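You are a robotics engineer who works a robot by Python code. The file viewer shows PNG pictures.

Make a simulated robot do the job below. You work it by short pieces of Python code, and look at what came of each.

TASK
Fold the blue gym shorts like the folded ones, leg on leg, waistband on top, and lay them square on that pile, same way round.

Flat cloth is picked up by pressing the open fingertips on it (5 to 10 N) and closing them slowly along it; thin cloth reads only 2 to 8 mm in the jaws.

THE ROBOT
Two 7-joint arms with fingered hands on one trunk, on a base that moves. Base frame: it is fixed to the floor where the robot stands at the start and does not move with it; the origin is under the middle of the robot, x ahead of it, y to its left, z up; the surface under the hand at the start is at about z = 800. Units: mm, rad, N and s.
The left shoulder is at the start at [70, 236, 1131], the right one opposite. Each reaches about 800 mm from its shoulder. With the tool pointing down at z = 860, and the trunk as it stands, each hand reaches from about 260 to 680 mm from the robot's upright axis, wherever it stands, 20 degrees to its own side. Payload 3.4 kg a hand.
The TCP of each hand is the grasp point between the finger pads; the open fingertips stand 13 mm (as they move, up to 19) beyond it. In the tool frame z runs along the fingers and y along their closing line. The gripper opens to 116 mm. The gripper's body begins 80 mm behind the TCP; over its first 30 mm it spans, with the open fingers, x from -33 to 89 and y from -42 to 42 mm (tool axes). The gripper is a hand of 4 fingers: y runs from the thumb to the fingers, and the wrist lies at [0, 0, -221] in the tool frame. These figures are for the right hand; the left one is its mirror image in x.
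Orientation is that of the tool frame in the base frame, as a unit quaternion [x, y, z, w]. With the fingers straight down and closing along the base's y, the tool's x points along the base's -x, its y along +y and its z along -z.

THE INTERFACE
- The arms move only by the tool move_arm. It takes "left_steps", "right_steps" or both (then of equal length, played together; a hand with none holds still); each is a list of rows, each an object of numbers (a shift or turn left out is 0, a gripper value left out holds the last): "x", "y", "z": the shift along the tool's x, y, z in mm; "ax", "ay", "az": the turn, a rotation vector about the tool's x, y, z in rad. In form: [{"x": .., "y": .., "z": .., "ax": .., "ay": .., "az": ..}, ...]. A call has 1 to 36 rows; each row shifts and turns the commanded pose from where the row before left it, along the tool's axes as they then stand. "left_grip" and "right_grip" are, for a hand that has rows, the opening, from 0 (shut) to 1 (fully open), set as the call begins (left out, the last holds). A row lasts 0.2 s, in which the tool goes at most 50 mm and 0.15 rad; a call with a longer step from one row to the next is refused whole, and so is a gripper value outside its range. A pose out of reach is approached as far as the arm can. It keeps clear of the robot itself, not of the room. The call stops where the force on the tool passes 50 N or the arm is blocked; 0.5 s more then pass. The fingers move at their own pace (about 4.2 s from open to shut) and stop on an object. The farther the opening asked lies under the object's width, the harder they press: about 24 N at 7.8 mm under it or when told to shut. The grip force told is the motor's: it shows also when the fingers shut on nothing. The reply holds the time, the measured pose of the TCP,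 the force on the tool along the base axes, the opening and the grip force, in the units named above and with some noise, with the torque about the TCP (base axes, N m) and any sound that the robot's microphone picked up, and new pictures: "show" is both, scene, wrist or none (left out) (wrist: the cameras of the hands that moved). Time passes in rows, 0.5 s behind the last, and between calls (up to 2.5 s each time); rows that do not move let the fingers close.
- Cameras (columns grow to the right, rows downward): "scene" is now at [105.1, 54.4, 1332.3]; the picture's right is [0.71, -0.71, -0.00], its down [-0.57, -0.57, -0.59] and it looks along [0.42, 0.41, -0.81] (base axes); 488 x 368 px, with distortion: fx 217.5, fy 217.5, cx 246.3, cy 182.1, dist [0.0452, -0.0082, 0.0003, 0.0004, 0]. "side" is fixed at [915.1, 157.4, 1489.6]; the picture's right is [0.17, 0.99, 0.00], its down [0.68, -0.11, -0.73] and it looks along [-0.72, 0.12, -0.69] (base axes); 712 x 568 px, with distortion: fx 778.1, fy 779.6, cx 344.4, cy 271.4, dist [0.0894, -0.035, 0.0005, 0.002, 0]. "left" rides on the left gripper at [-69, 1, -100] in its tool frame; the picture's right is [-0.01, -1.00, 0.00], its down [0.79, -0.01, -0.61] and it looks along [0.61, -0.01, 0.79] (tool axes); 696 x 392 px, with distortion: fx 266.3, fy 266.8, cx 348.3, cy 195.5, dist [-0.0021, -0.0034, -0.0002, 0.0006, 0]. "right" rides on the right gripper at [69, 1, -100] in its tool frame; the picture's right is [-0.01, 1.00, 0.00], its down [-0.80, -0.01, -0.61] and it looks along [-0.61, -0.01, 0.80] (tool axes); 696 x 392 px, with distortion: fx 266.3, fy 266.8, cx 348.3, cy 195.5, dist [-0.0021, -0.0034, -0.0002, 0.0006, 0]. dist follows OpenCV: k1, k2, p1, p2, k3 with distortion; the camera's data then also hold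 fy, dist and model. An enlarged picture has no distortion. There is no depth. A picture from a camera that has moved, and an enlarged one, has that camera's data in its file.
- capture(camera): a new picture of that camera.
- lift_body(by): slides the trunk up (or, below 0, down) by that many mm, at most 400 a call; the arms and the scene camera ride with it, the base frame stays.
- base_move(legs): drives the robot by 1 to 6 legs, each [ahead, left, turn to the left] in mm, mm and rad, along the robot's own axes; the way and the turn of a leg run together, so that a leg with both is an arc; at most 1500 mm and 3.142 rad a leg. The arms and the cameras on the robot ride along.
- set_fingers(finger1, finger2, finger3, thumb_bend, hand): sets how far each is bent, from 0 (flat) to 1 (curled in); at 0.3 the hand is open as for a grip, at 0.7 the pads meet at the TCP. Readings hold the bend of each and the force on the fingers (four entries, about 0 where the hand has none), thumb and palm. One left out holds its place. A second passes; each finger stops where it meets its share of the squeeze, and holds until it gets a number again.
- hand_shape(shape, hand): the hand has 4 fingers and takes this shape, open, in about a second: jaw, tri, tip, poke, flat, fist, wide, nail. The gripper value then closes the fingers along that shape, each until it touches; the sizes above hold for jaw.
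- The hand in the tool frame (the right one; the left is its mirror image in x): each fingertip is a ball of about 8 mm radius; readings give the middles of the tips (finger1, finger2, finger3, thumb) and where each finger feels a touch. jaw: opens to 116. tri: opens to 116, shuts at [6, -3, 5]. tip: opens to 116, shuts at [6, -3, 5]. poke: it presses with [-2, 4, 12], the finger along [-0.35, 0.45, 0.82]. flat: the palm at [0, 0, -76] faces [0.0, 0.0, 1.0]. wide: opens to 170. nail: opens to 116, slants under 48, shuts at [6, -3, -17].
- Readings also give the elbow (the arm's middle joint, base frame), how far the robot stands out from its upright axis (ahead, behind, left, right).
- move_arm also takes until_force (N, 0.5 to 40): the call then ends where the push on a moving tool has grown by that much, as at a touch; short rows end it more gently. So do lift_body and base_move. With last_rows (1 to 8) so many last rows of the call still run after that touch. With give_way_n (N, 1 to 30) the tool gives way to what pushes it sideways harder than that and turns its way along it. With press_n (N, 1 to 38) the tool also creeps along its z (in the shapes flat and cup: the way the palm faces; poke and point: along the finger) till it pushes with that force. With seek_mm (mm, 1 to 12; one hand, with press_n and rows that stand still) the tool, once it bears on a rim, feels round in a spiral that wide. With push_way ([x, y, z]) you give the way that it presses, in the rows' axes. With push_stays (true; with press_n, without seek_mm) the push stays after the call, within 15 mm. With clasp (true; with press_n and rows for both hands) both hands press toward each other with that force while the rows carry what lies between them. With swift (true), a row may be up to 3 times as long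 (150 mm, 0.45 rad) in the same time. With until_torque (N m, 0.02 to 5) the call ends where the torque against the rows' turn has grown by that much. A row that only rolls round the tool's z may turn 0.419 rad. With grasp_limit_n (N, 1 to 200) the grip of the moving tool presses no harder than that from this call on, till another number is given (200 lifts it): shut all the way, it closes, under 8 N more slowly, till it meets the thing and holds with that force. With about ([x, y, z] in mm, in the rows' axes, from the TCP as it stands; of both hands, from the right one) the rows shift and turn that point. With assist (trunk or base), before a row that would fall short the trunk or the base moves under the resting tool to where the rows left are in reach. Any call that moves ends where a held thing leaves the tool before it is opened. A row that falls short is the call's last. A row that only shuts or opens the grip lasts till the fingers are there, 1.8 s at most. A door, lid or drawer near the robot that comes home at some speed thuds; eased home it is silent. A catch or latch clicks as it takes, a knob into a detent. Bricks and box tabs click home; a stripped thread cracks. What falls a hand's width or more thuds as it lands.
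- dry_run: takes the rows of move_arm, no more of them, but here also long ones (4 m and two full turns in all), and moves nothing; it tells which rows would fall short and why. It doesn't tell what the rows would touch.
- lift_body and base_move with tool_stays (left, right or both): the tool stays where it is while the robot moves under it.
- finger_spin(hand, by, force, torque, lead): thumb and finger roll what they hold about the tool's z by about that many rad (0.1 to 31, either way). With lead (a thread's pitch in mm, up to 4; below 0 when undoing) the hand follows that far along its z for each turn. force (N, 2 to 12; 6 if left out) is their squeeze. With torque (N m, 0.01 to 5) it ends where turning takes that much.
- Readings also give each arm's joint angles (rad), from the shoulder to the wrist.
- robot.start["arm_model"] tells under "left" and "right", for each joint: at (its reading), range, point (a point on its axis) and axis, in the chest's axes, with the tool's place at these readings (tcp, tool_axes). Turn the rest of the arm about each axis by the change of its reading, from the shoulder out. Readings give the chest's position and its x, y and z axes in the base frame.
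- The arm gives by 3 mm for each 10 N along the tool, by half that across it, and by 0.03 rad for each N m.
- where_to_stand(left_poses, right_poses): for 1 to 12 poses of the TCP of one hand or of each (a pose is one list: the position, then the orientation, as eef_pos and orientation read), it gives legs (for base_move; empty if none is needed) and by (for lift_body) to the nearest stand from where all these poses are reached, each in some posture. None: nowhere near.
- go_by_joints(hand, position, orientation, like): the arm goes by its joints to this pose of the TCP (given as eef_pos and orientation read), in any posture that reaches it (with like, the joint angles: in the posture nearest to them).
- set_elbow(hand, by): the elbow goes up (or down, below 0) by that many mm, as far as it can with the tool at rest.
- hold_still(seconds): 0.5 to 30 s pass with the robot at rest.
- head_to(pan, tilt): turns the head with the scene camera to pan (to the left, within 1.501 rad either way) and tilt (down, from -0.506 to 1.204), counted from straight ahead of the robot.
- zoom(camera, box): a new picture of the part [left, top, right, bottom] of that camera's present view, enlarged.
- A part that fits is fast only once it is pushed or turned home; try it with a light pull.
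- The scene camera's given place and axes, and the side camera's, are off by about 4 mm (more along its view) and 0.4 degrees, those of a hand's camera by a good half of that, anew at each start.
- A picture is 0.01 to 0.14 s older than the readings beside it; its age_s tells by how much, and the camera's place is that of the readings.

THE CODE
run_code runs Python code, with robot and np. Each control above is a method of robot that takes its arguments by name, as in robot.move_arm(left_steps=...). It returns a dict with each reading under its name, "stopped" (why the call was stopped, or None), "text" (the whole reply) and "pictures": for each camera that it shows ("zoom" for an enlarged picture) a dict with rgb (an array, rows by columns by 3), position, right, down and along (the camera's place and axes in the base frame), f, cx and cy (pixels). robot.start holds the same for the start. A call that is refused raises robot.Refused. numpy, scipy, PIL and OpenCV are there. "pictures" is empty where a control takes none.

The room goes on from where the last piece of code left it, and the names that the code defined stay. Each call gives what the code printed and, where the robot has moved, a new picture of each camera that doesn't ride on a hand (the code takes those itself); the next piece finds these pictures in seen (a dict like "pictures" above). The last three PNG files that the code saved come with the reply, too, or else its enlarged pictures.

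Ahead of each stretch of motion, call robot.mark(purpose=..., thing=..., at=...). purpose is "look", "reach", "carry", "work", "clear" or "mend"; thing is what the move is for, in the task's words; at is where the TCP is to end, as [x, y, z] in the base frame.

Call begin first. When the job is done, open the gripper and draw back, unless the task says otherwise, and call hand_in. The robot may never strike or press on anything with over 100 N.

Request:
begin()

```text
The code runs in /workdir/runs/start0.
t: 0.0
left_eef_pos: [304.5, 402.9, 1119.2]
left_orientation: [0.0, 1.0, -0.001, 0.0]
left_force: [0.0, 0.0, 0.0]
left_ft_torque: [0.0, 0.0, 0.0]
left_gripper_width: 115.9
left_finger_force: 0.0
left_shape: jaw
left_bend: [0.3, 0.3, 0.3, 0.3]
left_finger forces: [0.0, 0.1, 0.1, 0.0, 0.1, 0.0]
left_fingertips: [[-19.3, 65.9, 4.8], [18.8, 66.4, 4.5], [19.3, -66.4, 4.7], [-18.8, -66.5, 4.8]]
left_joint angles: [0.555, 2.236, -0.183, 2.03, -0.862, 1.693, -1.318]
left_elbow: [7.0, 454.0, 1286.0]
right_eef_pos: [472.0, 52.0, 1082.1]
right_orientation: [-0.001, 1.0, 0.0, 0.001]
right_force: [0.0, 0.0, 0.0]
right_ft_torque: [0.0, 0.0, 0.0]
right_gripper_width: 115.9
right_finger_force: 0.1
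right_shape: jaw
right_bend: [0.3, 0.3, 0.3, 0.3]
right_finger forces: [0.0, 0.0, 0.0, 0.0, 0.1, 0.1]
right_fingertips: [[19.1, 66.1, 5.1], [-18.6, 66.3, 5.4], [-18.9, -66.4, 5.4], [19.3, -66.1, 5.1]]
right_joint angles: [2.248, -0.052, -1.981, 1.11, -0.78, 1.541, 2.573]
right_elbow: [289.0, -196.0, 1292.0]
trunk travel left (down, up): [-638.0, 302.0]
robot x, y, heading: [-1.0, 1.8, 0.003]
stands out: [520.0, 260.0, 530.0, 290.0]
chest position: [2.2, 1.9, 1131.0]
chest axes: [[1.0, 0.0, -0.0019], [0.0, 1.0, -0.0016], [0.0019, 0.0016, 1.0]]
head pan, tilt: [0.784, 0.941]
at 0 s; pictures: scene, side
```

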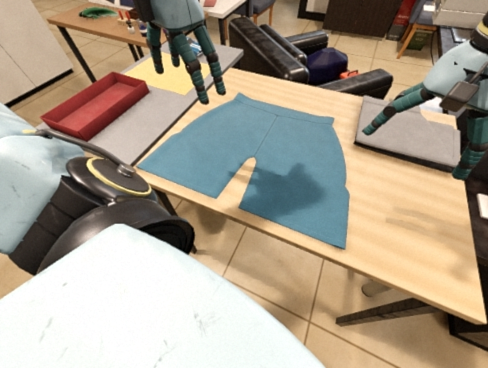

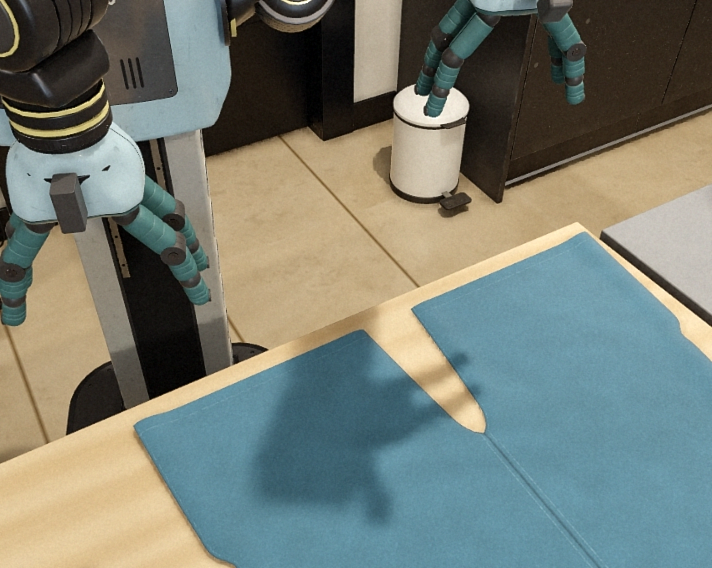

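```python
import numpy as np, cv2
from PIL import Image
print(robot.start.keys())
for k,v in robot.start['pictures'].items():
    print(k,{a:(b if a!='rgb' else b.shape) for a,b in v.items()})
print(robot.start['arm_model'])
z1=robot.zoom(camera='scene',box=[330,70,488,200])
z2=robot.zoom(camera='scene',box=[120,70,370,260])
for i,z in enumerate([z1,z2]):
    p=z['pictures']['zoom']; print({a:(b if a!='rgb' else b.shape) for a,b in p.items()})
    Image.fromarray(p['rgb']).save(f'z{i}.png')
```

```text
dict_keys(['stopped', 'text', 't', 'left_eef_pos', 'left_orientation', 'left_force', 'left_ft_torque', 'left_gripper_width', 'left_finger_force', 'left_shape', 'left_bend', 'left_finger forces', 'left_fingertips', 'left_joint angles', 'left_elbow', 'right_eef_pos', 'right_orientation', 'right_force', 'right_ft_torque', 'right_gripper_width', 'right_finger_force', 'right_shape', 'right_bend', 'right_finger forces', 'right_fingertips', 'right_joint angles', 'right_elbow', 'trunk travel left (down, up)', 'robot x, y, heading', 'stands out', 'chest position', 'chest axes', 'head pan, tilt', 'pictures', 'arm_model'])
scene {'position': array([ 105.1,   54.4, 1332.3]), 'right': array([ 7.060e-01, -7.082e-01, -2.000e-04]), 'down': array([-0.5732, -0.5712, -0.5875]), 'along': array([ 0.416 ,  0.4149, -0.8092]), 'f': 217.5, 'cx': 246.3, 'cy': 182.1, 'fy': 217.5, 'dist': array([ 0.0452, -0.0082,  0.0003,  0.0004,  0.    ]), 'model': 'radial', 'age_s': 0.047, 'rgb': (368, 488, 3)}
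right {'position': array([ 402.6,   52.8, 1181.5]), 'right': array([ 0.0066,  1.    , -0.0014]), 'down': array([ 0.7938, -0.0044,  0.6082]), 'along': array([ 0.6082, -0.0051, -0.7938]), 'f': 266.3, 'cx': 348.3, 'cy': 195.5, 'fy': 266.8, 'dist': array([-0.0021, -0.0034, -0.0002,  0.0006,  0.    ]), 'model': 'radial', 'age_s': 0.05, 'rgb': (392, 696, 3)}
left {'position': array([ 373.9,  403.4, 1220.4]), 'right': array([ 0.0091, -1.    ,  0.0019]), 'down': array([-0.7951, -0.006 ,  0.6064]), 'along': array([-0.6064, -0.0071, -0.7951]), 'f': 266.3, 'cx': 348.3, 'cy': 195.5, 'fy': 266.8, 'dist': array([-0.0021, -0.0034, -0.0002,  0.0006,  0.    ]), 'model': 'radial', 'age_s': 0.055, 'rgb': (392, 696, 3)}
side {'position': array([ 915.1,  157.4, 1489.6]), 'right': array([0.1662, 0.9861, 0.    ]), 'down': array([ 0.6755, -0.1138, -0.7285]), 'along': array([-0.7184,  0.121 , -0.685 ]), 'f': 778.1, 'cx': 344.4, 'cy': 271.4, 'fy': 779.6, 'dist': array([ 0.0894, -0.035 ,  0.0005,  0.002 ,  0.    ]), 'model': 'radial', 'age_s': 0.022, 'rgb': (568, 712, 3)}
{'left': {'at': [0.55571, 2.23612, -0.18309, 2.02964, -0.86272, 1.69314, -1.3186], 'range': [[-1.15192, 2.96706], [-0.40143, 2.56563], [-2.56563, 2.56563], [0.03491, 2.51327], [-2.86234, 2.86234], [-2.00713, 2.00713], [-3.00197, 3.00197]], 'point': [[67.8, 167.3, 0.5], [67.8, 234.2, 0.6], [41.0, 298.7, 43.7], [4.5, 452.4, 155.7], [101.0, 449.9, 186.4], [299.2, 398.7, 212.2], [299.5, 398.9, 157.2]], 'axis': [[0.0, -1.0, -0.0016], [0.8485, -0.0009, 0.5292], [0.3267, -0.7858, -0.5251], [0.2549, 0.6083, -0.7517], [-0.9607, 0.2479, -0.1252], [0.2495, 0.9684, 0.0029], [-0.0038, -0.002, 1.0]], 'slides': [False, False, False, False, False, False, False], 'tcp': [300.1, 399.2, -9.2], 'tool_axes': [[-1.0, -0.0001, -0.0038], [-0.0001, 1.0,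 0.002], [0.0038, 0.002, -1.0]]}, 'right': {'at': [2.24729, -0.05219, -1.98077, 1.10951, -0.78069, 1.5413, 2.57262], 'range': [[-1.15192, 2.96706], [-0.40143, 2.56563], [-2.56563, 2.56563], [0.03491, 2.51327], [-2.86234, 2.86234], [-2.00713, 2.00713], [-3.00197, 3.00197]], 'point': [[67.8, -171.0, -0.1], [67.8, -237.9, -0.2], [131.6, -233.7, 51.3], [286.5, -197.7, 161.6], [355.9, -126.2, 179.6], [466.7, 47.9, 174.6], [467.0, 48.1, 119.6]], 'axis': [[0.0, -1.0, -0.0016], [0.6276, 0.0013, -0.7785], [0.7775, 0.0511, 0.6268], [-0.5918, 0.3969, 0.7016], [0.5367, 0.8434, -0.0244], [-0.8437, 0.5368, -0.0028], [0.0051, 0.0027, -1.0]], 'slides': [False, False, False, False, False, False, False], 'tcp': [467.8, 48.5, -46.8], 'tool_axes': [[-1.0, -0.0024, -0.0051], [-0.0024, 1.0, 0.0027], [0.0051, 0.0027, -1.0]]}}
{'position': array([ 105.1,   54.4, 1332.3]), 'right': array([ 7.060e-01, -7.082e-01, -2.000e-04]), 'down': array([-0.5732, -0.5712, -0.5875]), 'along': array([ 0.416 ,  0.4149, -0.8092]), 'f': 632.9, 'cx': -209.3, 'cy': 320.7, 'age_s': 0.047, 'rgb': (372, 488, 3)}
{'position': array([ 105.1,   54.4, 1332.3]), 'right': array([ 7.060e-01, -7.082e-01, -2.000e-04]), 'down': array([-0.5732, -0.5712, -0.5875]), 'along': array([ 0.416 ,  0.4149, -0.8092]), 'f': 430.1, 'cx': 246.5, 'cy': 219.2, 'age_s': 0.047, 'rgb': (372, 488, 3)}
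at 0 s; pictures: z0.png, z1.png
```

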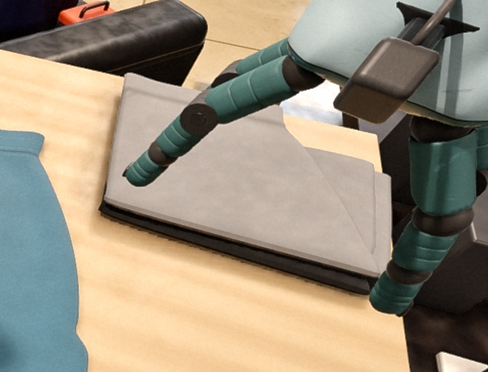

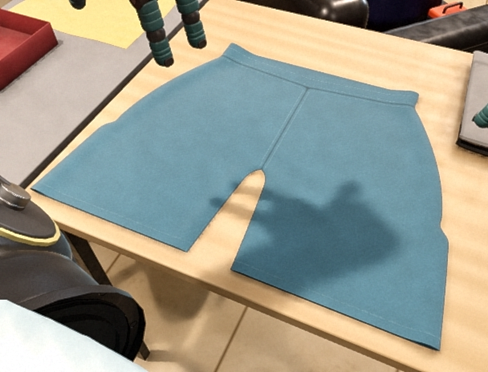

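```python
r=robot.capture(camera='right')['pictures']['right']
l=robot.capture(camera='left')['pictures']['left']
Image.fromarray(r['rgb']).resize((1392,784),Image.LANCZOS).save('r.png')
Image.fromarray(l['rgb']).save('l.png')
s=robot.capture(camera='scene')['pictures']['scene']
Image.fromarray(s['rgb']).resize((1464,1104),Image.LANCZOS).save('s.png')
sd=robot.capture(camera='side')['pictures']['side']
```

```text
at 0 s; pictures: r.png, l.png, s.png
```

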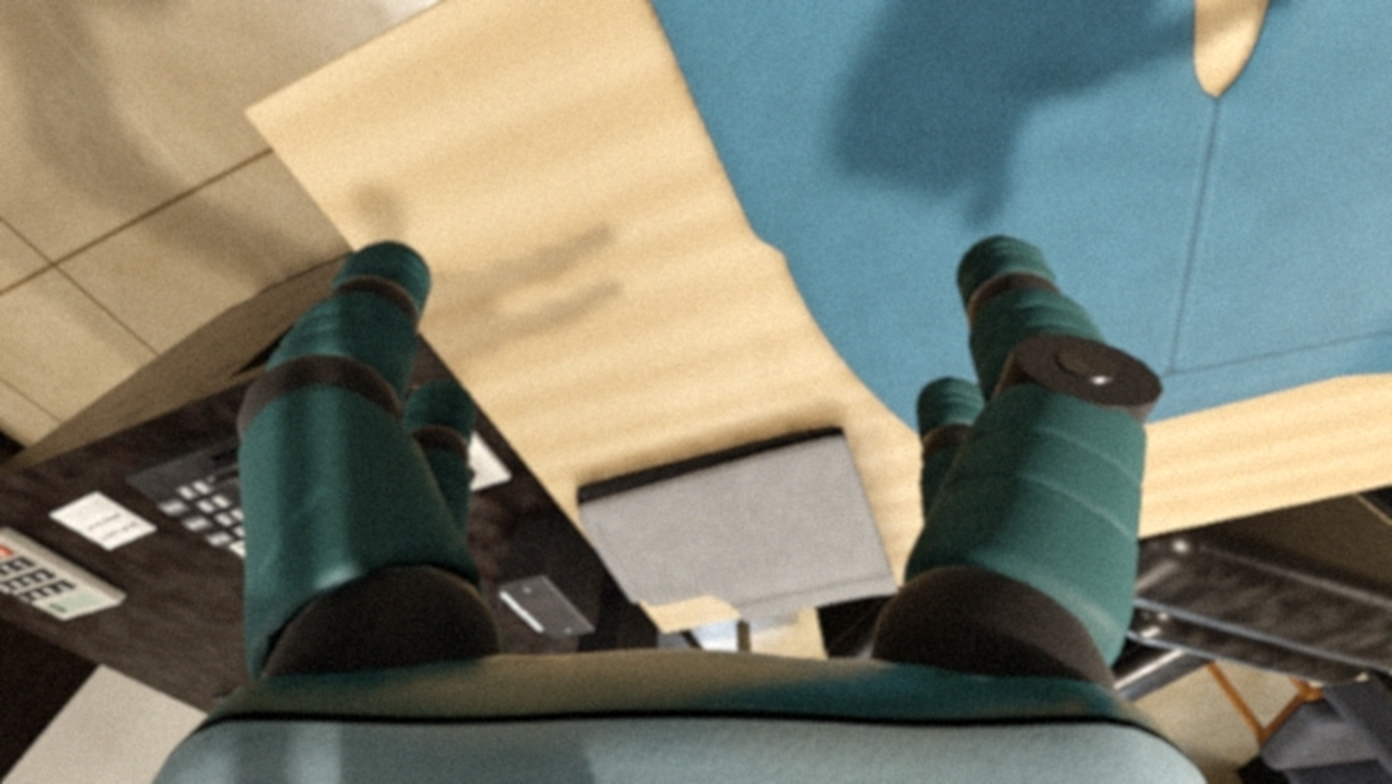

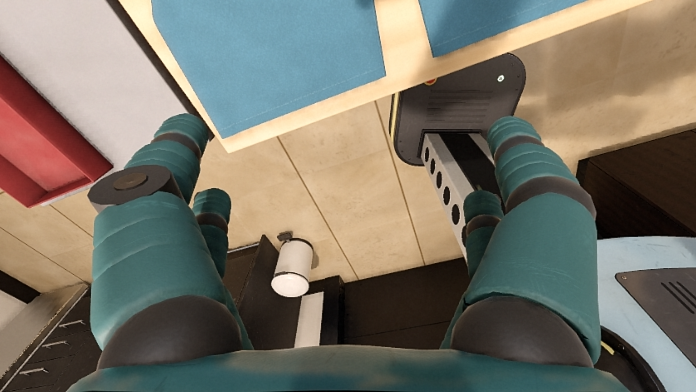

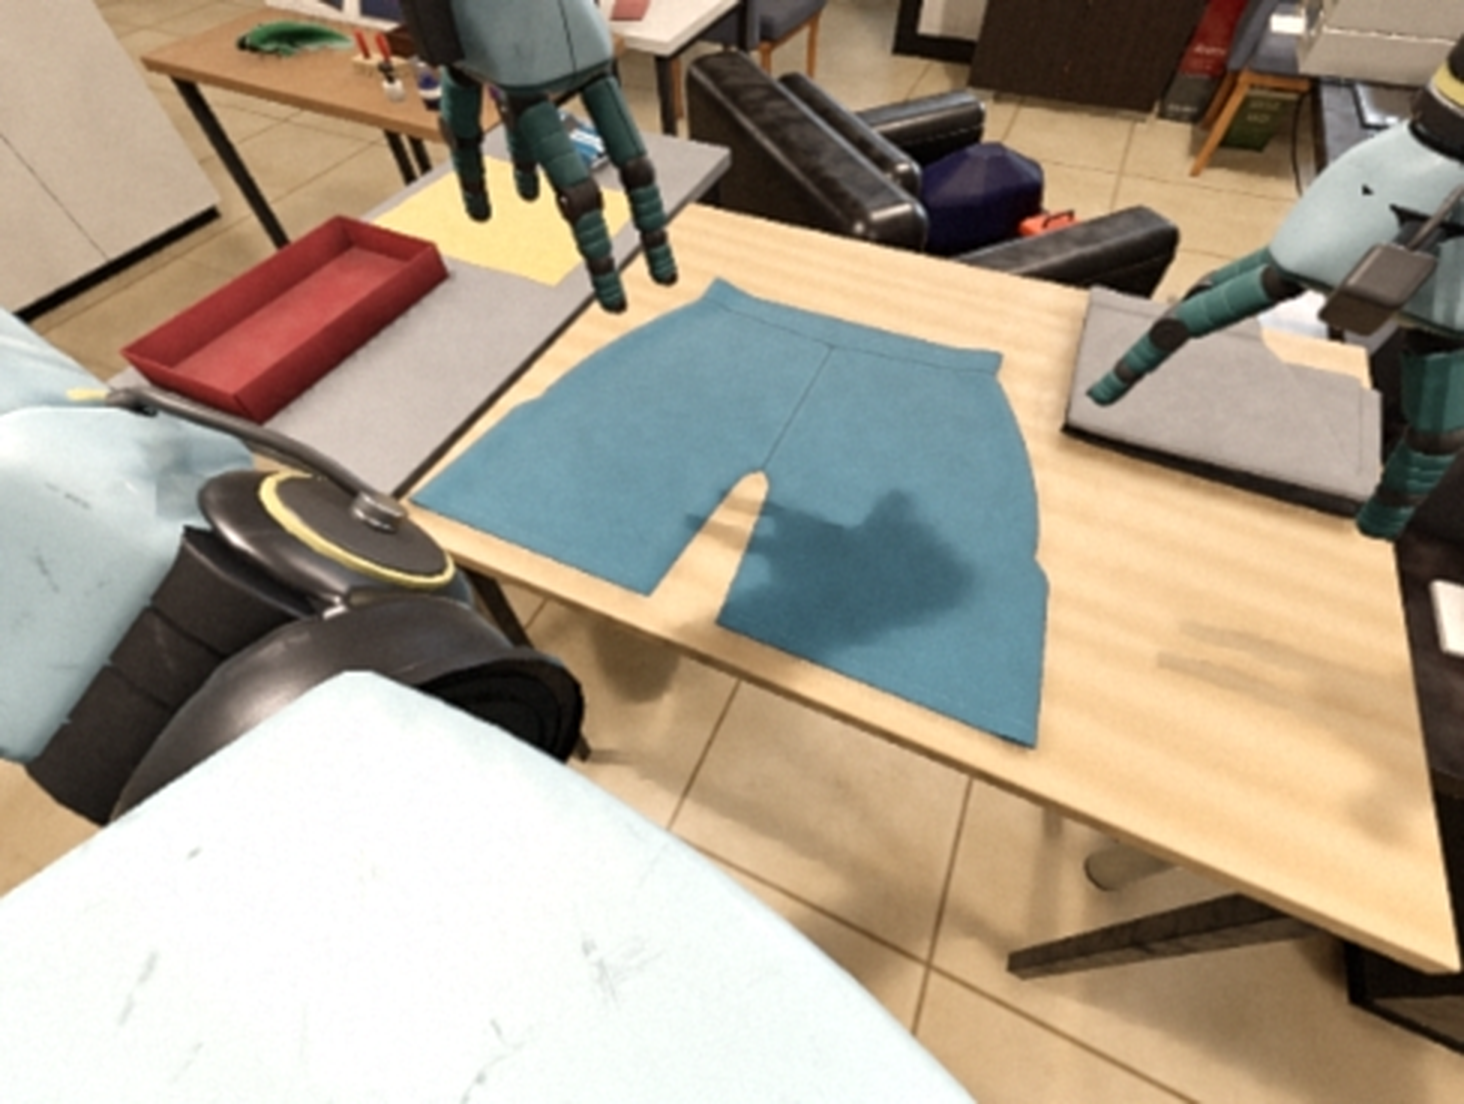

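```python
from scipy.spatial.transform import Rotation as Rot
from PIL import ImageDraw
def proj(c,P):
    P=np.asarray(P,float); d=P-np.array(c['position'])
    x=d@np.array(c['right']); y=d@np.array(c['down']); z=d@np.array(c['along'])
    z=np.where(z<1,np.nan,z)
    x=x/z;y=y/z
    if 'dist' in c and c['dist'] is not None:
        k1,k2,p1,p2,k3=c['dist']; r2=x*x+y*y
        bad=r2>3.5
        f=1+k1*r2+k2*r2**2+k3*r2**3
        x,y=x*f+2*p1*x*y+p2*(r2+2*x*x), y*f+p1*(r2+2*y*y)+2*p2*x*y
        x=np.where(bad,np.nan,x)
    return np.stack([c['f']*x+c['cx'],c.get('fy',c['f'])*y+c['cy']],-1)
def ray(c,u,v):
    K=np.array([[c['f'],0,c['cx']],[0,c.get('fy',c['f']),c['cy']],[0,0,1]])
    D=np.array(c['dist']) if 'dist' in c else np.zeros(5)
    x,y=cv2.undistortPointsIter(np.array([[[u,v]]],float),K,D,None,None,(3,50,1e-9))[0,0]
    d=x*np.array(c['right'])+y*np.array(c['down'])+np.array(c['along'])
    return np.array(c['position']),d/np.linalg.norm(d)
def unp(c,u,v,z=800):
    o,d=ray(c,u,v); return o+d*(z-o[2])/d[2]
def tri(obs):
    A=np.zeros((3,3));b=np.zeros(3)
    for c,u,v in obs:
        o,d=ray(c,u,v);M=np.eye(3)-np.outer(d,d);A+=M;b+=M@o
    P=np.linalg.solve(A,b)
    return P,[np.linalg.norm(np.cross(P-ray(c,u,v)[0],ray(c,u,v)[1])) for c,u,v in obs]
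def ortho(c,z=800,xr=(100,1100),yr=(-350,800),s=1.0,grid=100,name=None,pts=None):
    xs=np.arange(xr[1],xr[0],-1/s); ys=np.arange(yr[1],yr[0],-1/s)
    Y,X=np.meshgrid(ys,xs)
    uv=proj(c,np.stack([X,Y,np.full_like(X,z)],-1)); uv=np.nan_to_num(uv,nan=-100).astype(np.float32)
    im=cv2.remap(c['rgb'],uv[...,0],uv[...,1],cv2.INTER_CUBIC)
    I=Image.fromarray(im); d=ImageDraw.Draw(I,'RGBA')
    if grid:
        for x in range(int(np.ceil(xr[0]/grid)*grid),int(xr[1])+1,grid):
            d.line([(0,(xr[1]-x)*s),(im.shape[1],(xr[1]-x)*s)],fill=(255,0,0,70)); d.text((2,(xr[1]-x)*s),str(x),fill=(255,0,0,255))
        for y in range(int(np.ceil(yr[0]/grid)*grid),int(yr[1])+1,grid):
            d.line([((yr[1]-y)*s,0),((yr[1]-y)*s,im.shape[0])],fill=(255,0,0,70)); d.text(((yr[1]-y)*s+2,2),str(y),fill=(255,0,0,255))
    if pts is not None:
        for p in pts:
            u,v=(yr[1]-p[1])*s,(xr[1]-p[0])*s; d.ellipse([u-3,v-3,u+3,v+3],outline=(255,255,0,255))
    if name: I.save(name)
    return I
ortho(s,name='o1.png');ortho(r,name='o2.png');ortho(sd,name='o3.png')
s0,r0,l0,sd0=s,r,l,sd
print(tri([(s,762/3,471/3),(r,1216/2,96/2),(sd,485,432)]))
print(tri([(s,1035/3,747/3),(sd,135,425)]))
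print(tri([(s,412/3,499/3),(sd,585,232),(l,222,137)]))
print(tri([(s,651/3,595/3),(sd,412,310),(l,385,75)]))
print(tri([(s,718/3,622/3),(sd,364,329),(l,434,57)]))
print(tri([(s,1457/3,968/3),(r,245/2,110/2)]))
print(tri([(s,1062/3,430/3),(r,841/2,429/2)]))
```

```text
(array([463.07213928, 379.97392969, 804.7576244 ]), [np.float64(3.0048353100408356), np.float64(3.1722707718210614), np.float64(2.7176071392941386)])
(array([398.44852017,  18.56135493, 812.10965638]), [np.float64(4.005263579262409), np.float64(4.00526357926239)])
(array([178.6380252 , 609.58435088, 806.88793369]), [np.float64(1.5178123386765505), np.float64(1.97508951959679), np.float64(2.8228401099248654)])
(array([277.63464431, 347.2407519 , 802.53509276]), [np.float64(2.1892917608015097), np.float64(1.7734855570159829), np.float64(0.5970438451673152)])
(array([301.82822896, 281.3134413 , 805.12043574]), [np.float64(3.473581758800022), np.float64(3.5704633822732466), np.float64(0.7573802643321205)])
(array([ 467.25398685, -248.53624681,  798.49351779]), [np.float64(5.759073602065673), np.float64(5.759073602065674)])
(array([701.30693967, 171.57711603, 844.6743517 ]), [np.float64(0.38527274285277974), np.float64(0.3852727428528818)])
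at 0 s; pictures: o1.png, o2.png, o3.png
```

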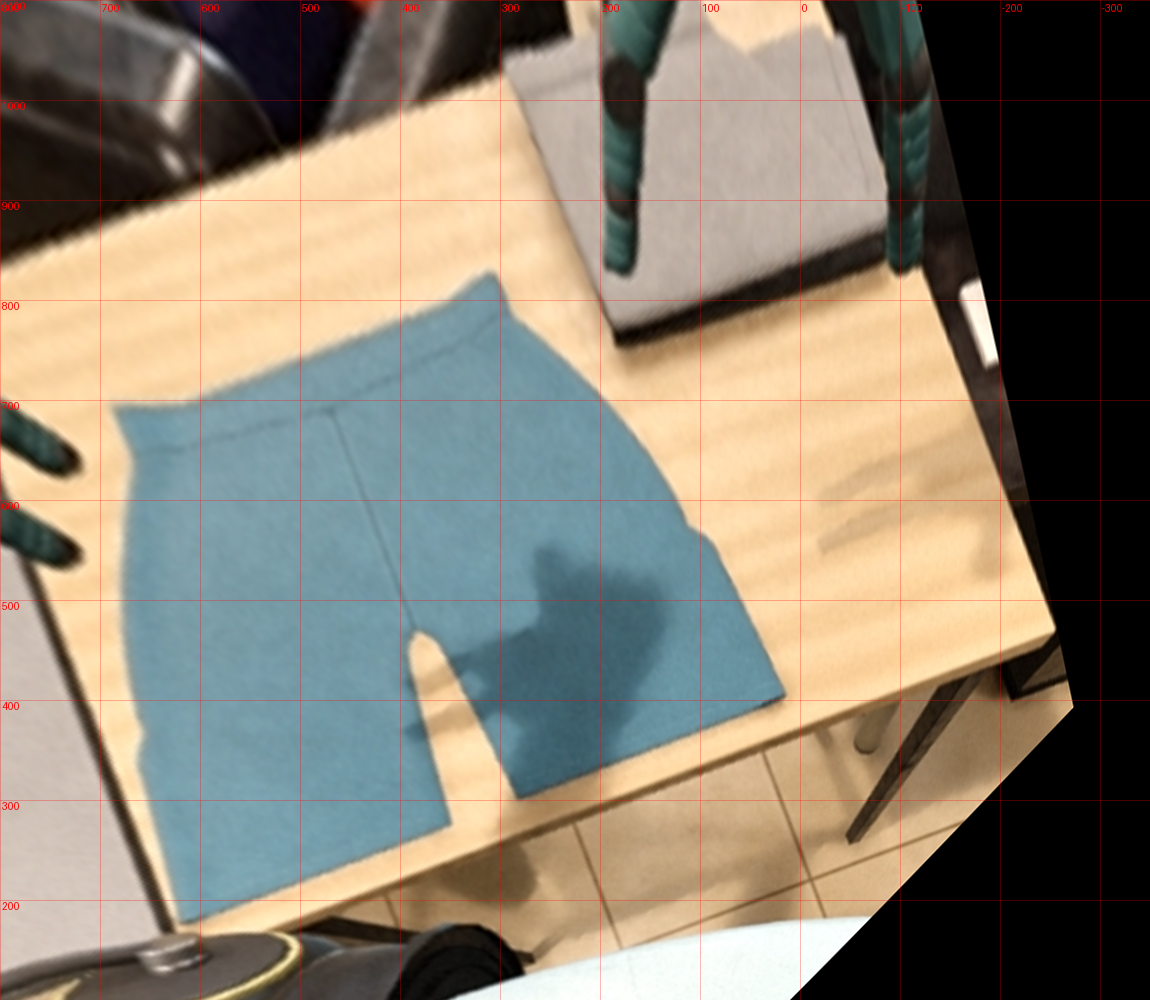

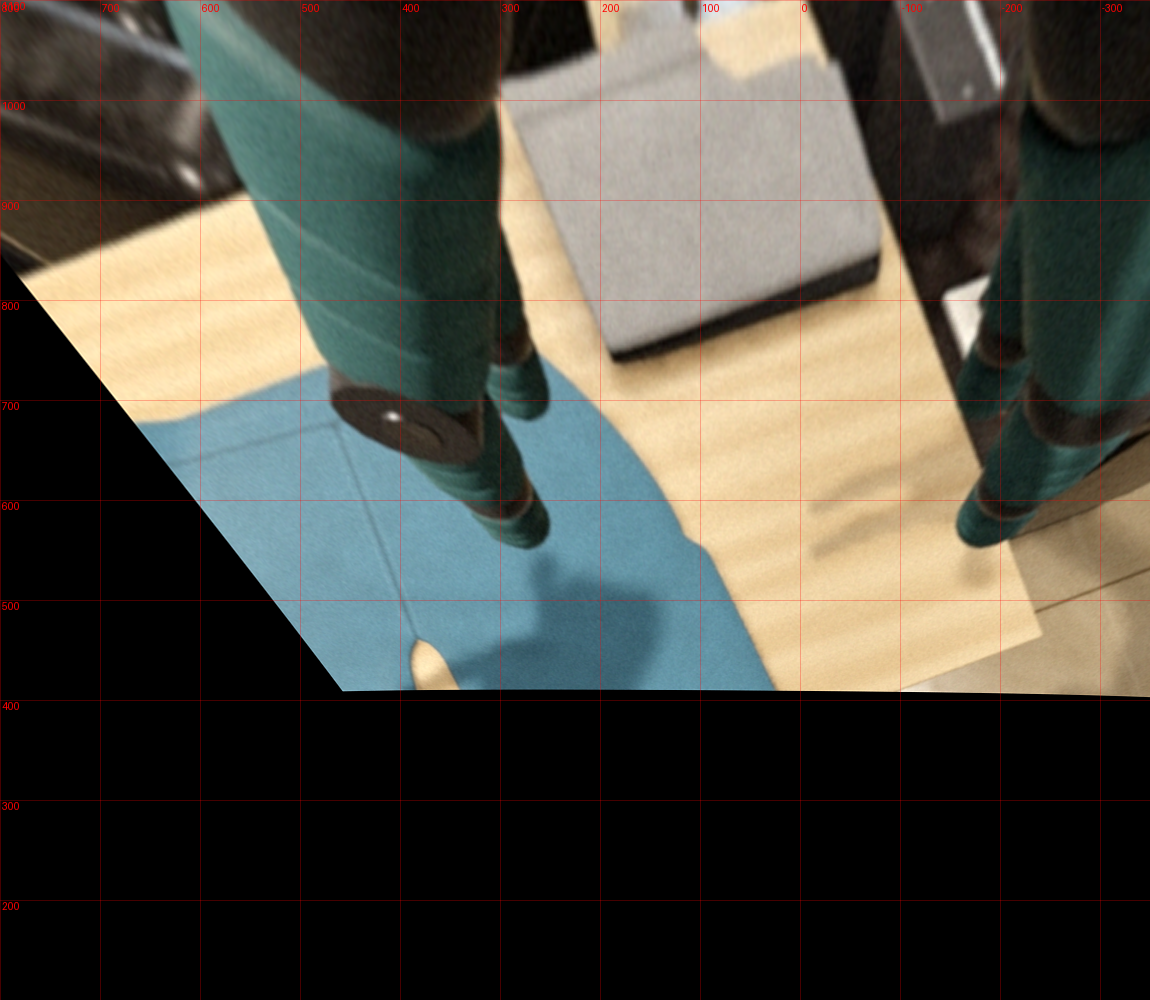

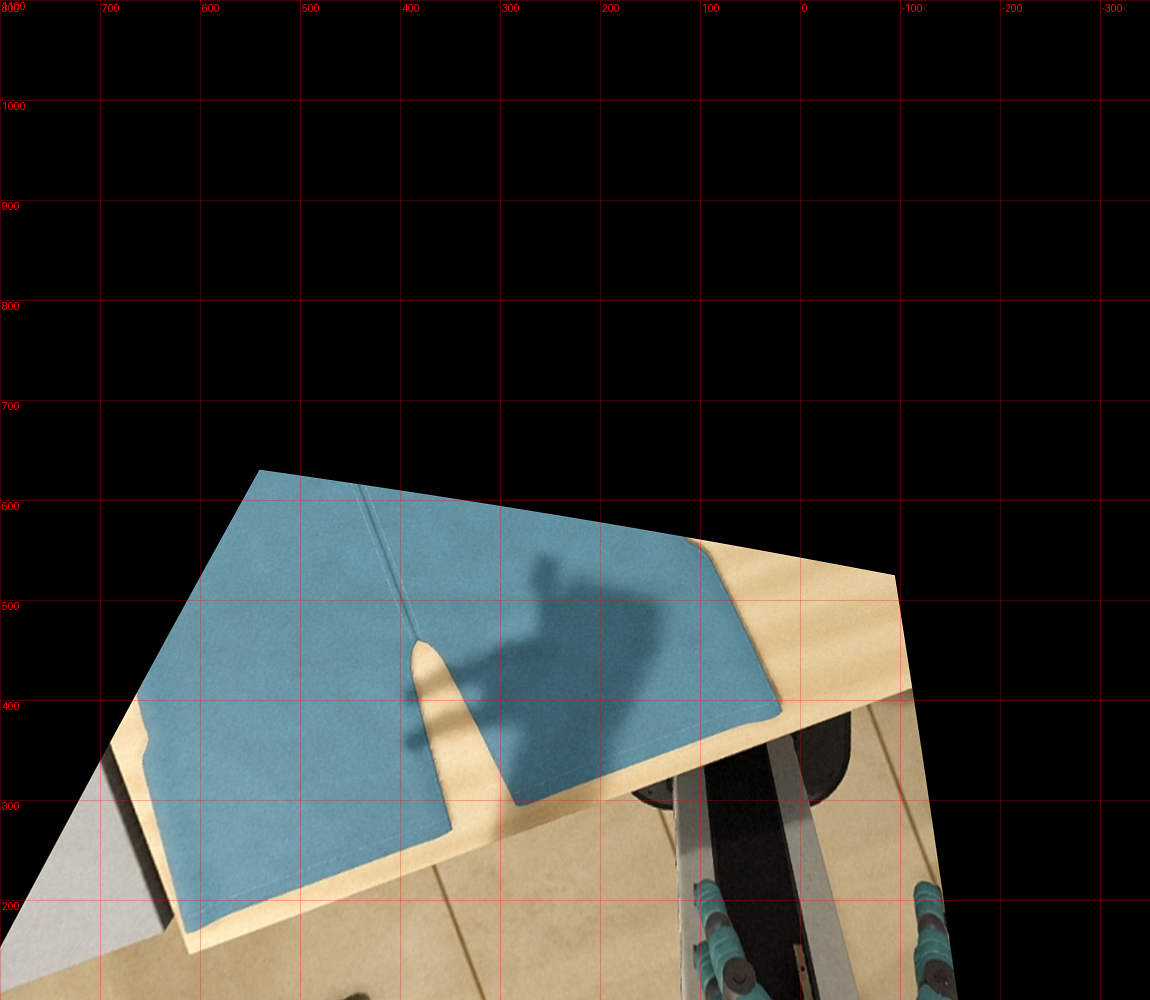

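```python
def Z(cam,box,name=None,sc=2):
    p=robot.zoom(camera=cam,box=box)['pictures']['zoom']
    if name:
        I=Image.fromarray(p['rgb']); I.resize((I.width*sc,I.height*sc),Image.LANCZOS).save(name)
    return p
za=Z('scene',[345,85,425,160],'za.png')
zb=Z('scene',[400,100,480,180],'zb.png')
zc=Z('right',[275,200,465,325],'zc.png')
print(za['rgb'].shape,zb['rgb'].shape,zc['rgb'].shape)
```

```text
(372, 488, 3) (372, 488, 3) (390, 696, 3)
at 0 s; pictures: za.png, zb.png, zc.png
```

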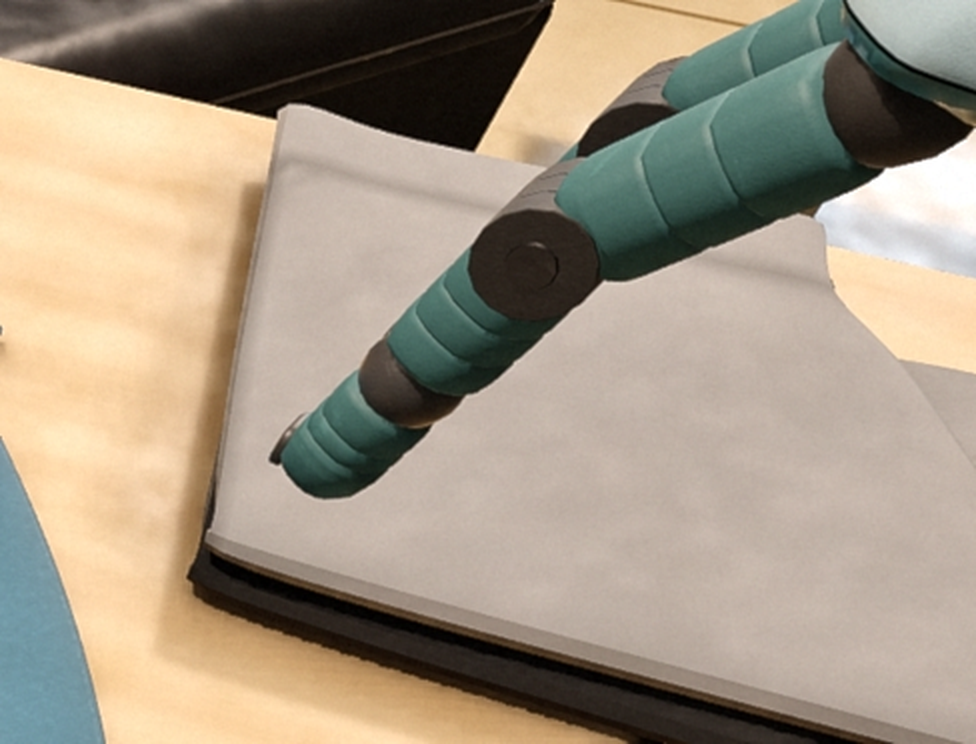

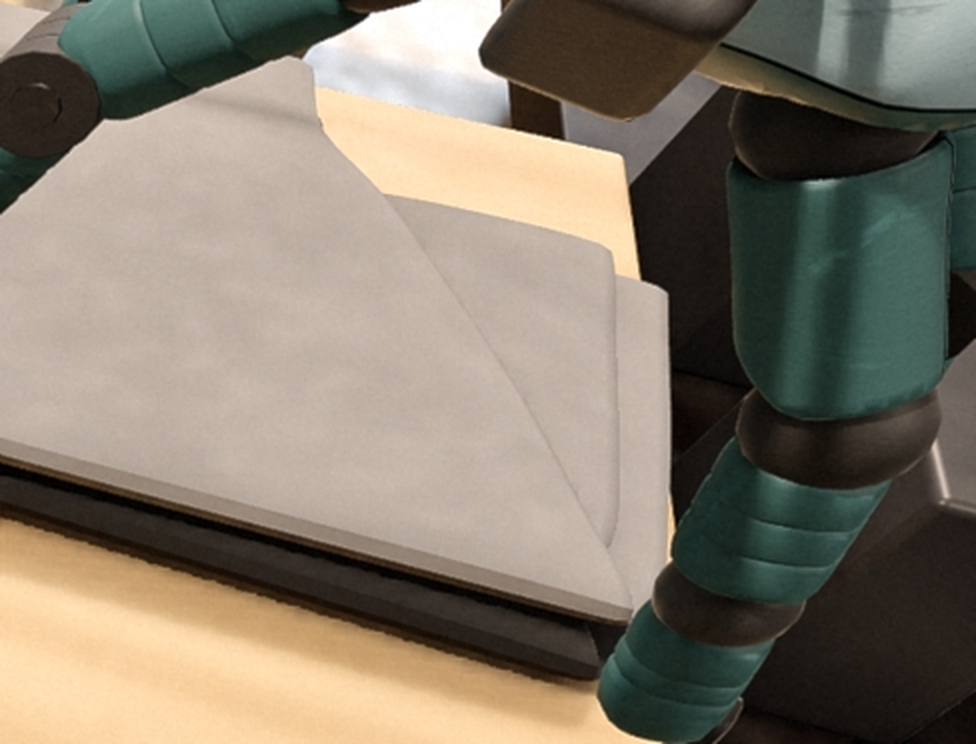

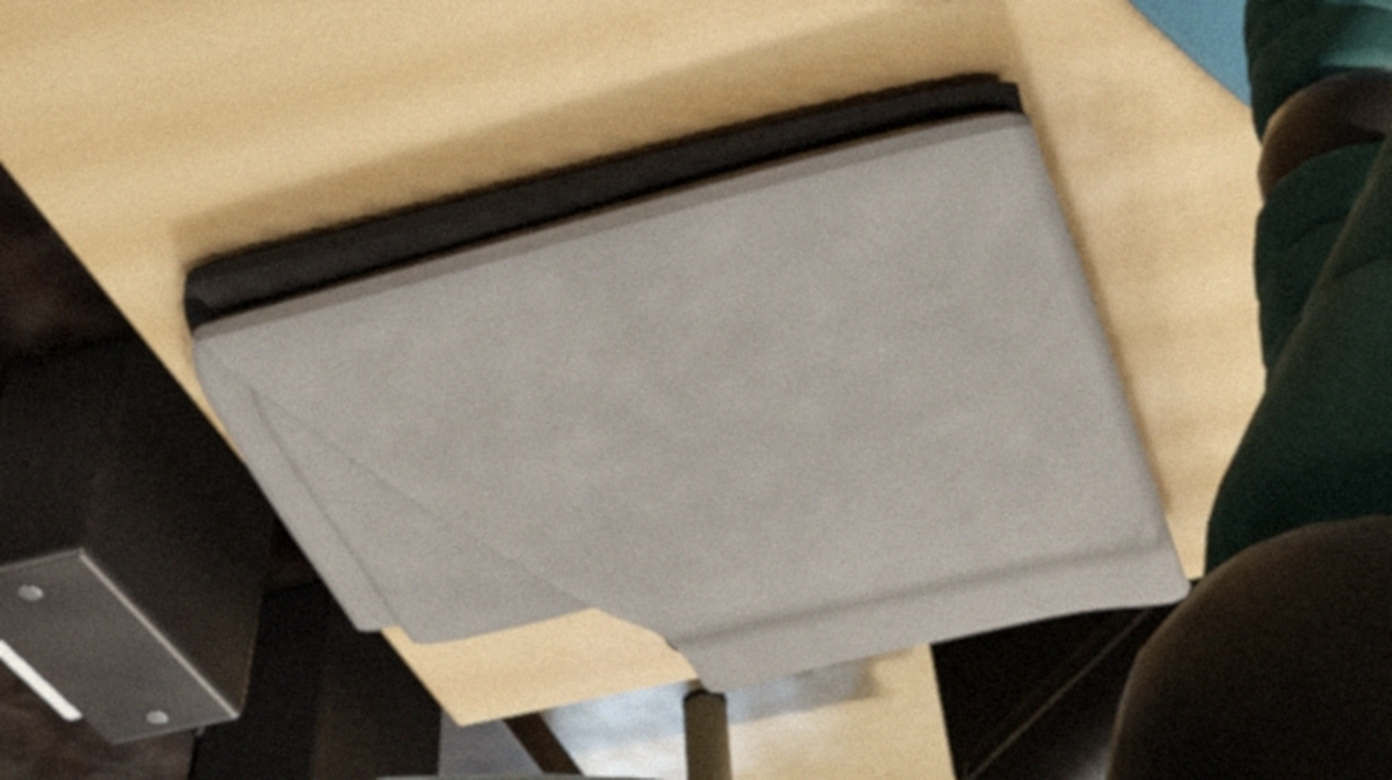

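```python
TH=np.radians(20.0)
U=np.array([np.cos(TH),np.sin(TH),0]);V=np.array([-np.sin(TH),np.cos(TH),0]);W=np.array([0,0,1.])
def T(P): P=np.asarray(P,float); return np.stack([P@U,P@V,P[...,2]],-1)
def B(p): p=np.asarray(p,float); return p[...,0:1]*U+p[...,1:2]*V+p[...,2:3]*W
np.set_printoptions(precision=1,suppress=True)
def tt(n,obs):
    P,e=tri([(c,u/k,v/k) for c,u,v,k in obs]); print(n,T(P),np.array(e))
tt('grey near left',[(za,207,535,2),(zc,1027,118,2)])
tt('grey far left',[(za,281,106,2),(zc,1190,595,2)])
tt('waist far right',[(zb,310,62,2),(zc,706,690,2)])
tt('waist seam right',[(zb,322,125,2),(zc,672,646,2)])
tt('hem1 far right',[(zb,610,248,2),(zc,414,641,2)])
tt('hem2 far right',[(zb,667,290,2),(zc,360,630,2)])
tt('grey near right',[(zb,632,612,2),(zc,194,336,2)])
tt('table far right',[(zb,623,155,2),(zc,459,725,2)])
tt('black near left',[(za,189,577,2),(zc,1017,85,2)])
for n,(u,v) in dict(hemL=(412,499),hemLi=(651,595),hemRi=(718,622),hemR=(1035,747),crotch=(762,471),wL=(718,277),wR=(1002,353),seamtop=(833,347),tabNR=(1457,968),tabFL=(690,204)).items():
    print(n,T(unp(s0,u/3,v/3,803)))
for n,(u,v) in dict(hemL=(585,232),hemLi=(412,310),hemRi=(364,329),hemR=(135,425),crotch=(485,432),seam=(598,567),tabNL=(578,222),tabe=(0,463)).items():
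    print('side',n,T(unp(sd0,u,v,803)))
print('feet',T(unp(s0,1012/3,968/3,0)),T(unp(s0,585/3,755/3,0)),T(unp(s0,1100/3,880/3,0)))
zd=Z('scene',[300,230,488,368],'zd.png');ze=Z('scene',[130,170,260,290],'ze.png');zf=Z('left',[340,0,600,260],'zf.png')
```

```text
grey near left [710.6 -76.2 865.2] [1.1 1.1]
grey far left [959.6 -65.3 860.2] [3.2 3.2]
waist far right [ 773.6 -188.4  967.6] [3.1 3.1]
waist seam right [ 727.4 -184.6  979.7] [0.4 0.4]
hem1 far right [ 819.5 -298.8  907.5] [6.1 6.1]
hem2 far right [ 888.7 -354.   854.8] [6.6 6.6]
grey near right [ 727.5 -335.8  851.4] [6.1 6.1]
table far right [ 818.  -282.   937.8] [6.3 6.3]
black near left [715.  -76.9 846.1] [0.5 0.5]
hemL [377.3 513.4 803. ]
hemLi [378.9 228.8 803. ]
hemRi [379.4 158.2 803. ]
hemR [ 384.6 -125.2  803. ]
crotch [568.8 197.1 803. ]
wL [881.2 402.7 803. ]
wR [878.4   3.3 803. ]
seamtop [802.5 200.7 803. ]
tabNR [ 353.6 -397.1  803. ]
tabFL [1043.2  531.1  803. ]
side hemL [371.1 515.3 803. ]
side hemLi [379.1 233.1 803. ]
side hemRi [377.2 166.1 803. ]
side hemR [ 375.  -114.4  803. ]
side crotch [565.1 202.3 803. ]
side seam [730.3 202.3 803. ]
side tabNL [350.5 521.6 803. ]
side tabe [ 351.6 -245.3  803. ]
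feet [ 390.2 -366.5    0. ] [386.3 486.    0. ] [ 593. -484.    0.]
at 0 s; pictures: zd.png, ze.png, zf.png
```

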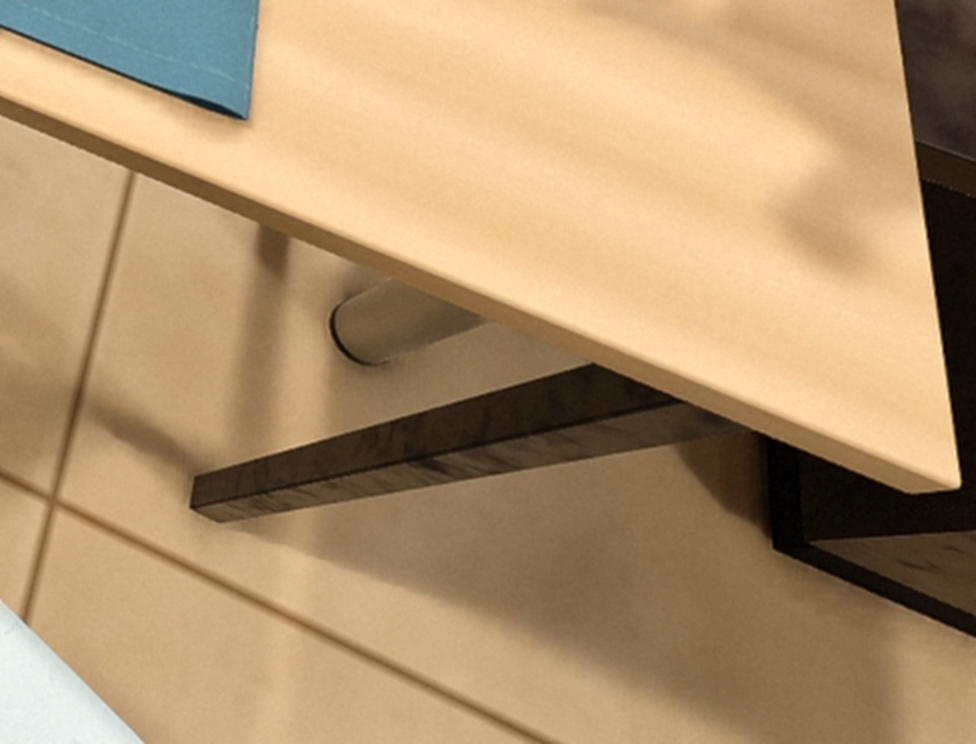

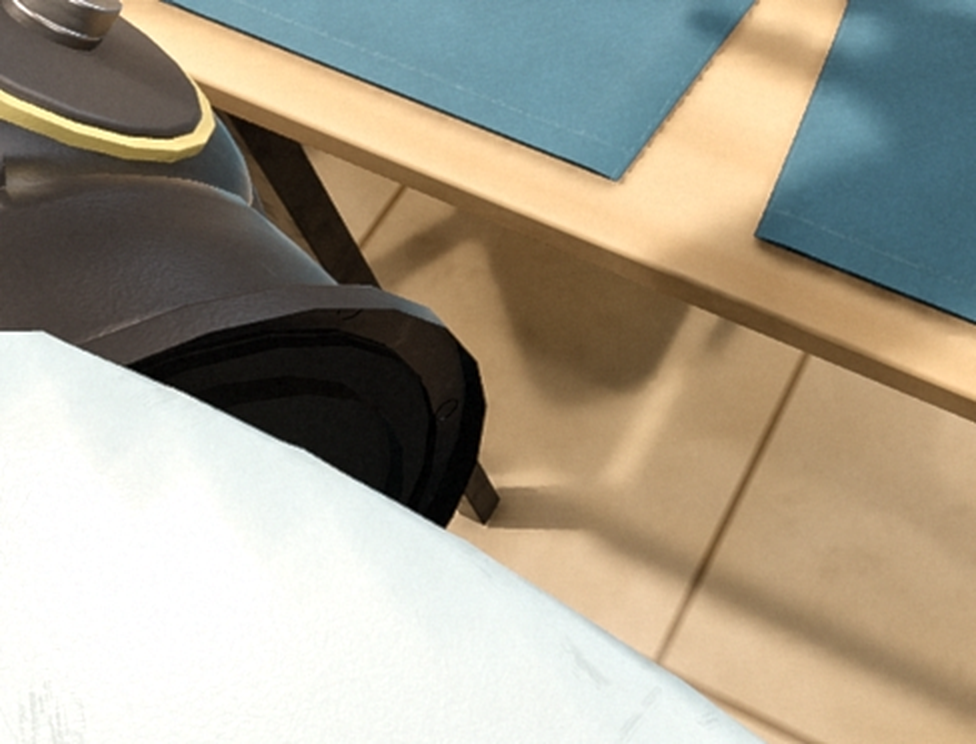

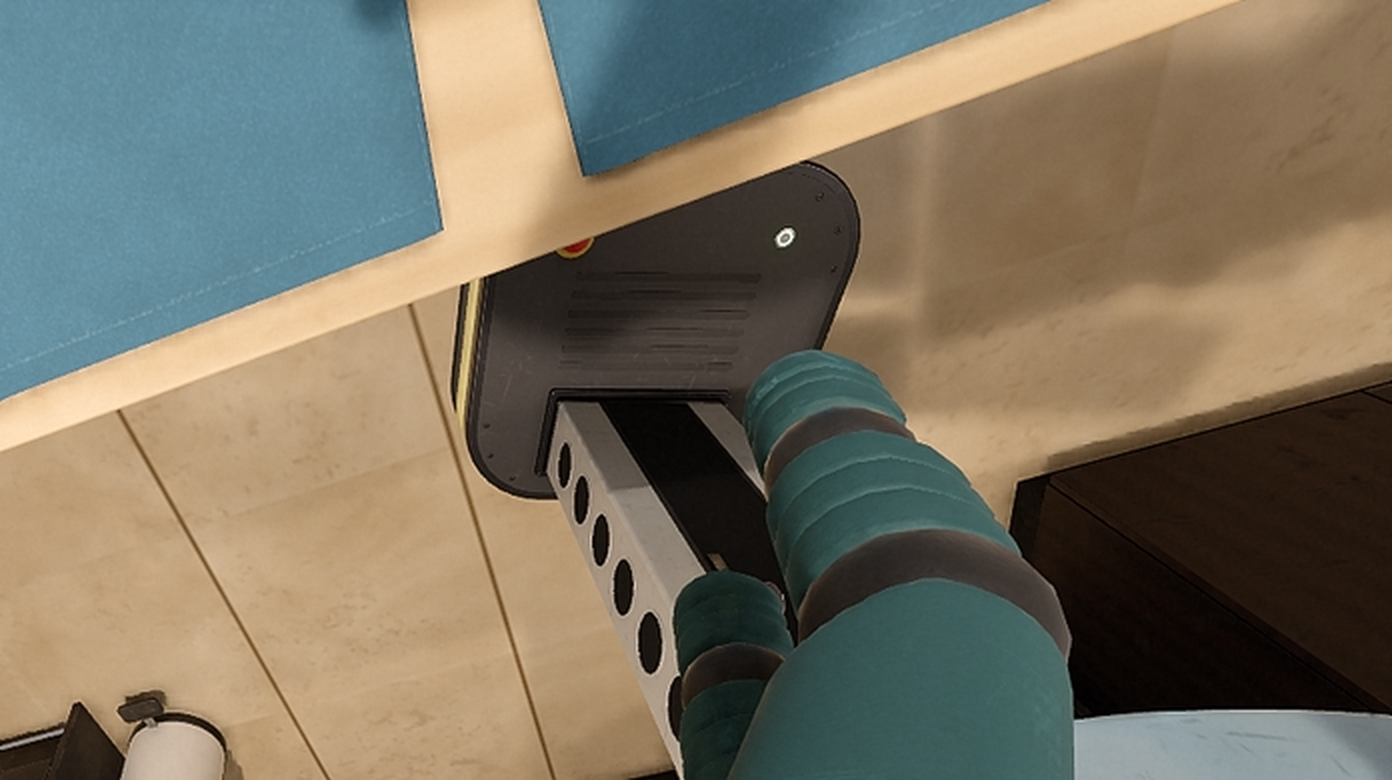

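```python
for z in (200,250,300):
    print(z,'col front L',unp(zf,558/2,402/2,z),'col front R',unp(zf,725/2,403/2,z),'rear left',unp(zf,470/2,470/2,z),'front right',unp(zf,850/2,180/2,z),'left',unp(zf,482/2,285/2,z))
print(tri([(zf,558/2,402/2),(sd0,232,415)]))
print('chest bottom',[unp(sd0,215,125,z) for z in (850,900,950,1000)])
ortho(l0,z=250,xr=(-500,500),yr=(-500,500),name='o1.png',s=0.8)
ortho(sd0,z=250,xr=(-500,500),yr=(-500,500),name='o2.png',s=0.8)
ortho(l0,z=0,xr=(-1200,500),yr=(-900,1200),name='o3.png',s=0.5)
```

```text
200 col front L [-83.7  84.2 200. ] col front R [ -83.3 -146.2  200. ] rear left [-190.4  193.   200. ] front right [ 195.  -205.5  200. ] left [ 72.2 208.3 200. ]
250 col front L [-61.3  99.8 250. ] col front R [ -60.9 -119.3  250. ] rear left [-162.7  203.3  250. ] front right [ 203.8 -175.7  250. ] left [ 87.  217.9 250. ]
300 col front L [-38.9 115.5 300. ] col front R [-38.5 -92.3 300. ] rear left [-135.1  213.6  300. ] front right [ 212.5 -145.9  300. ] left [101.8 227.5 300. ]
(array([-88.3,  83.6, 173.2]), [np.float64(9.505160897166114), np.float64(9.505160897166062)])
chest bottom [array([-101.4,  132.8,  850. ]), array([-22. , 134.7, 900. ]), array([ 57.5, 136.7, 950. ]), array([ 137. ,  138.6, 1000. ])]
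at 0 s; pictures: o1.png, o2.png, o3.png
```

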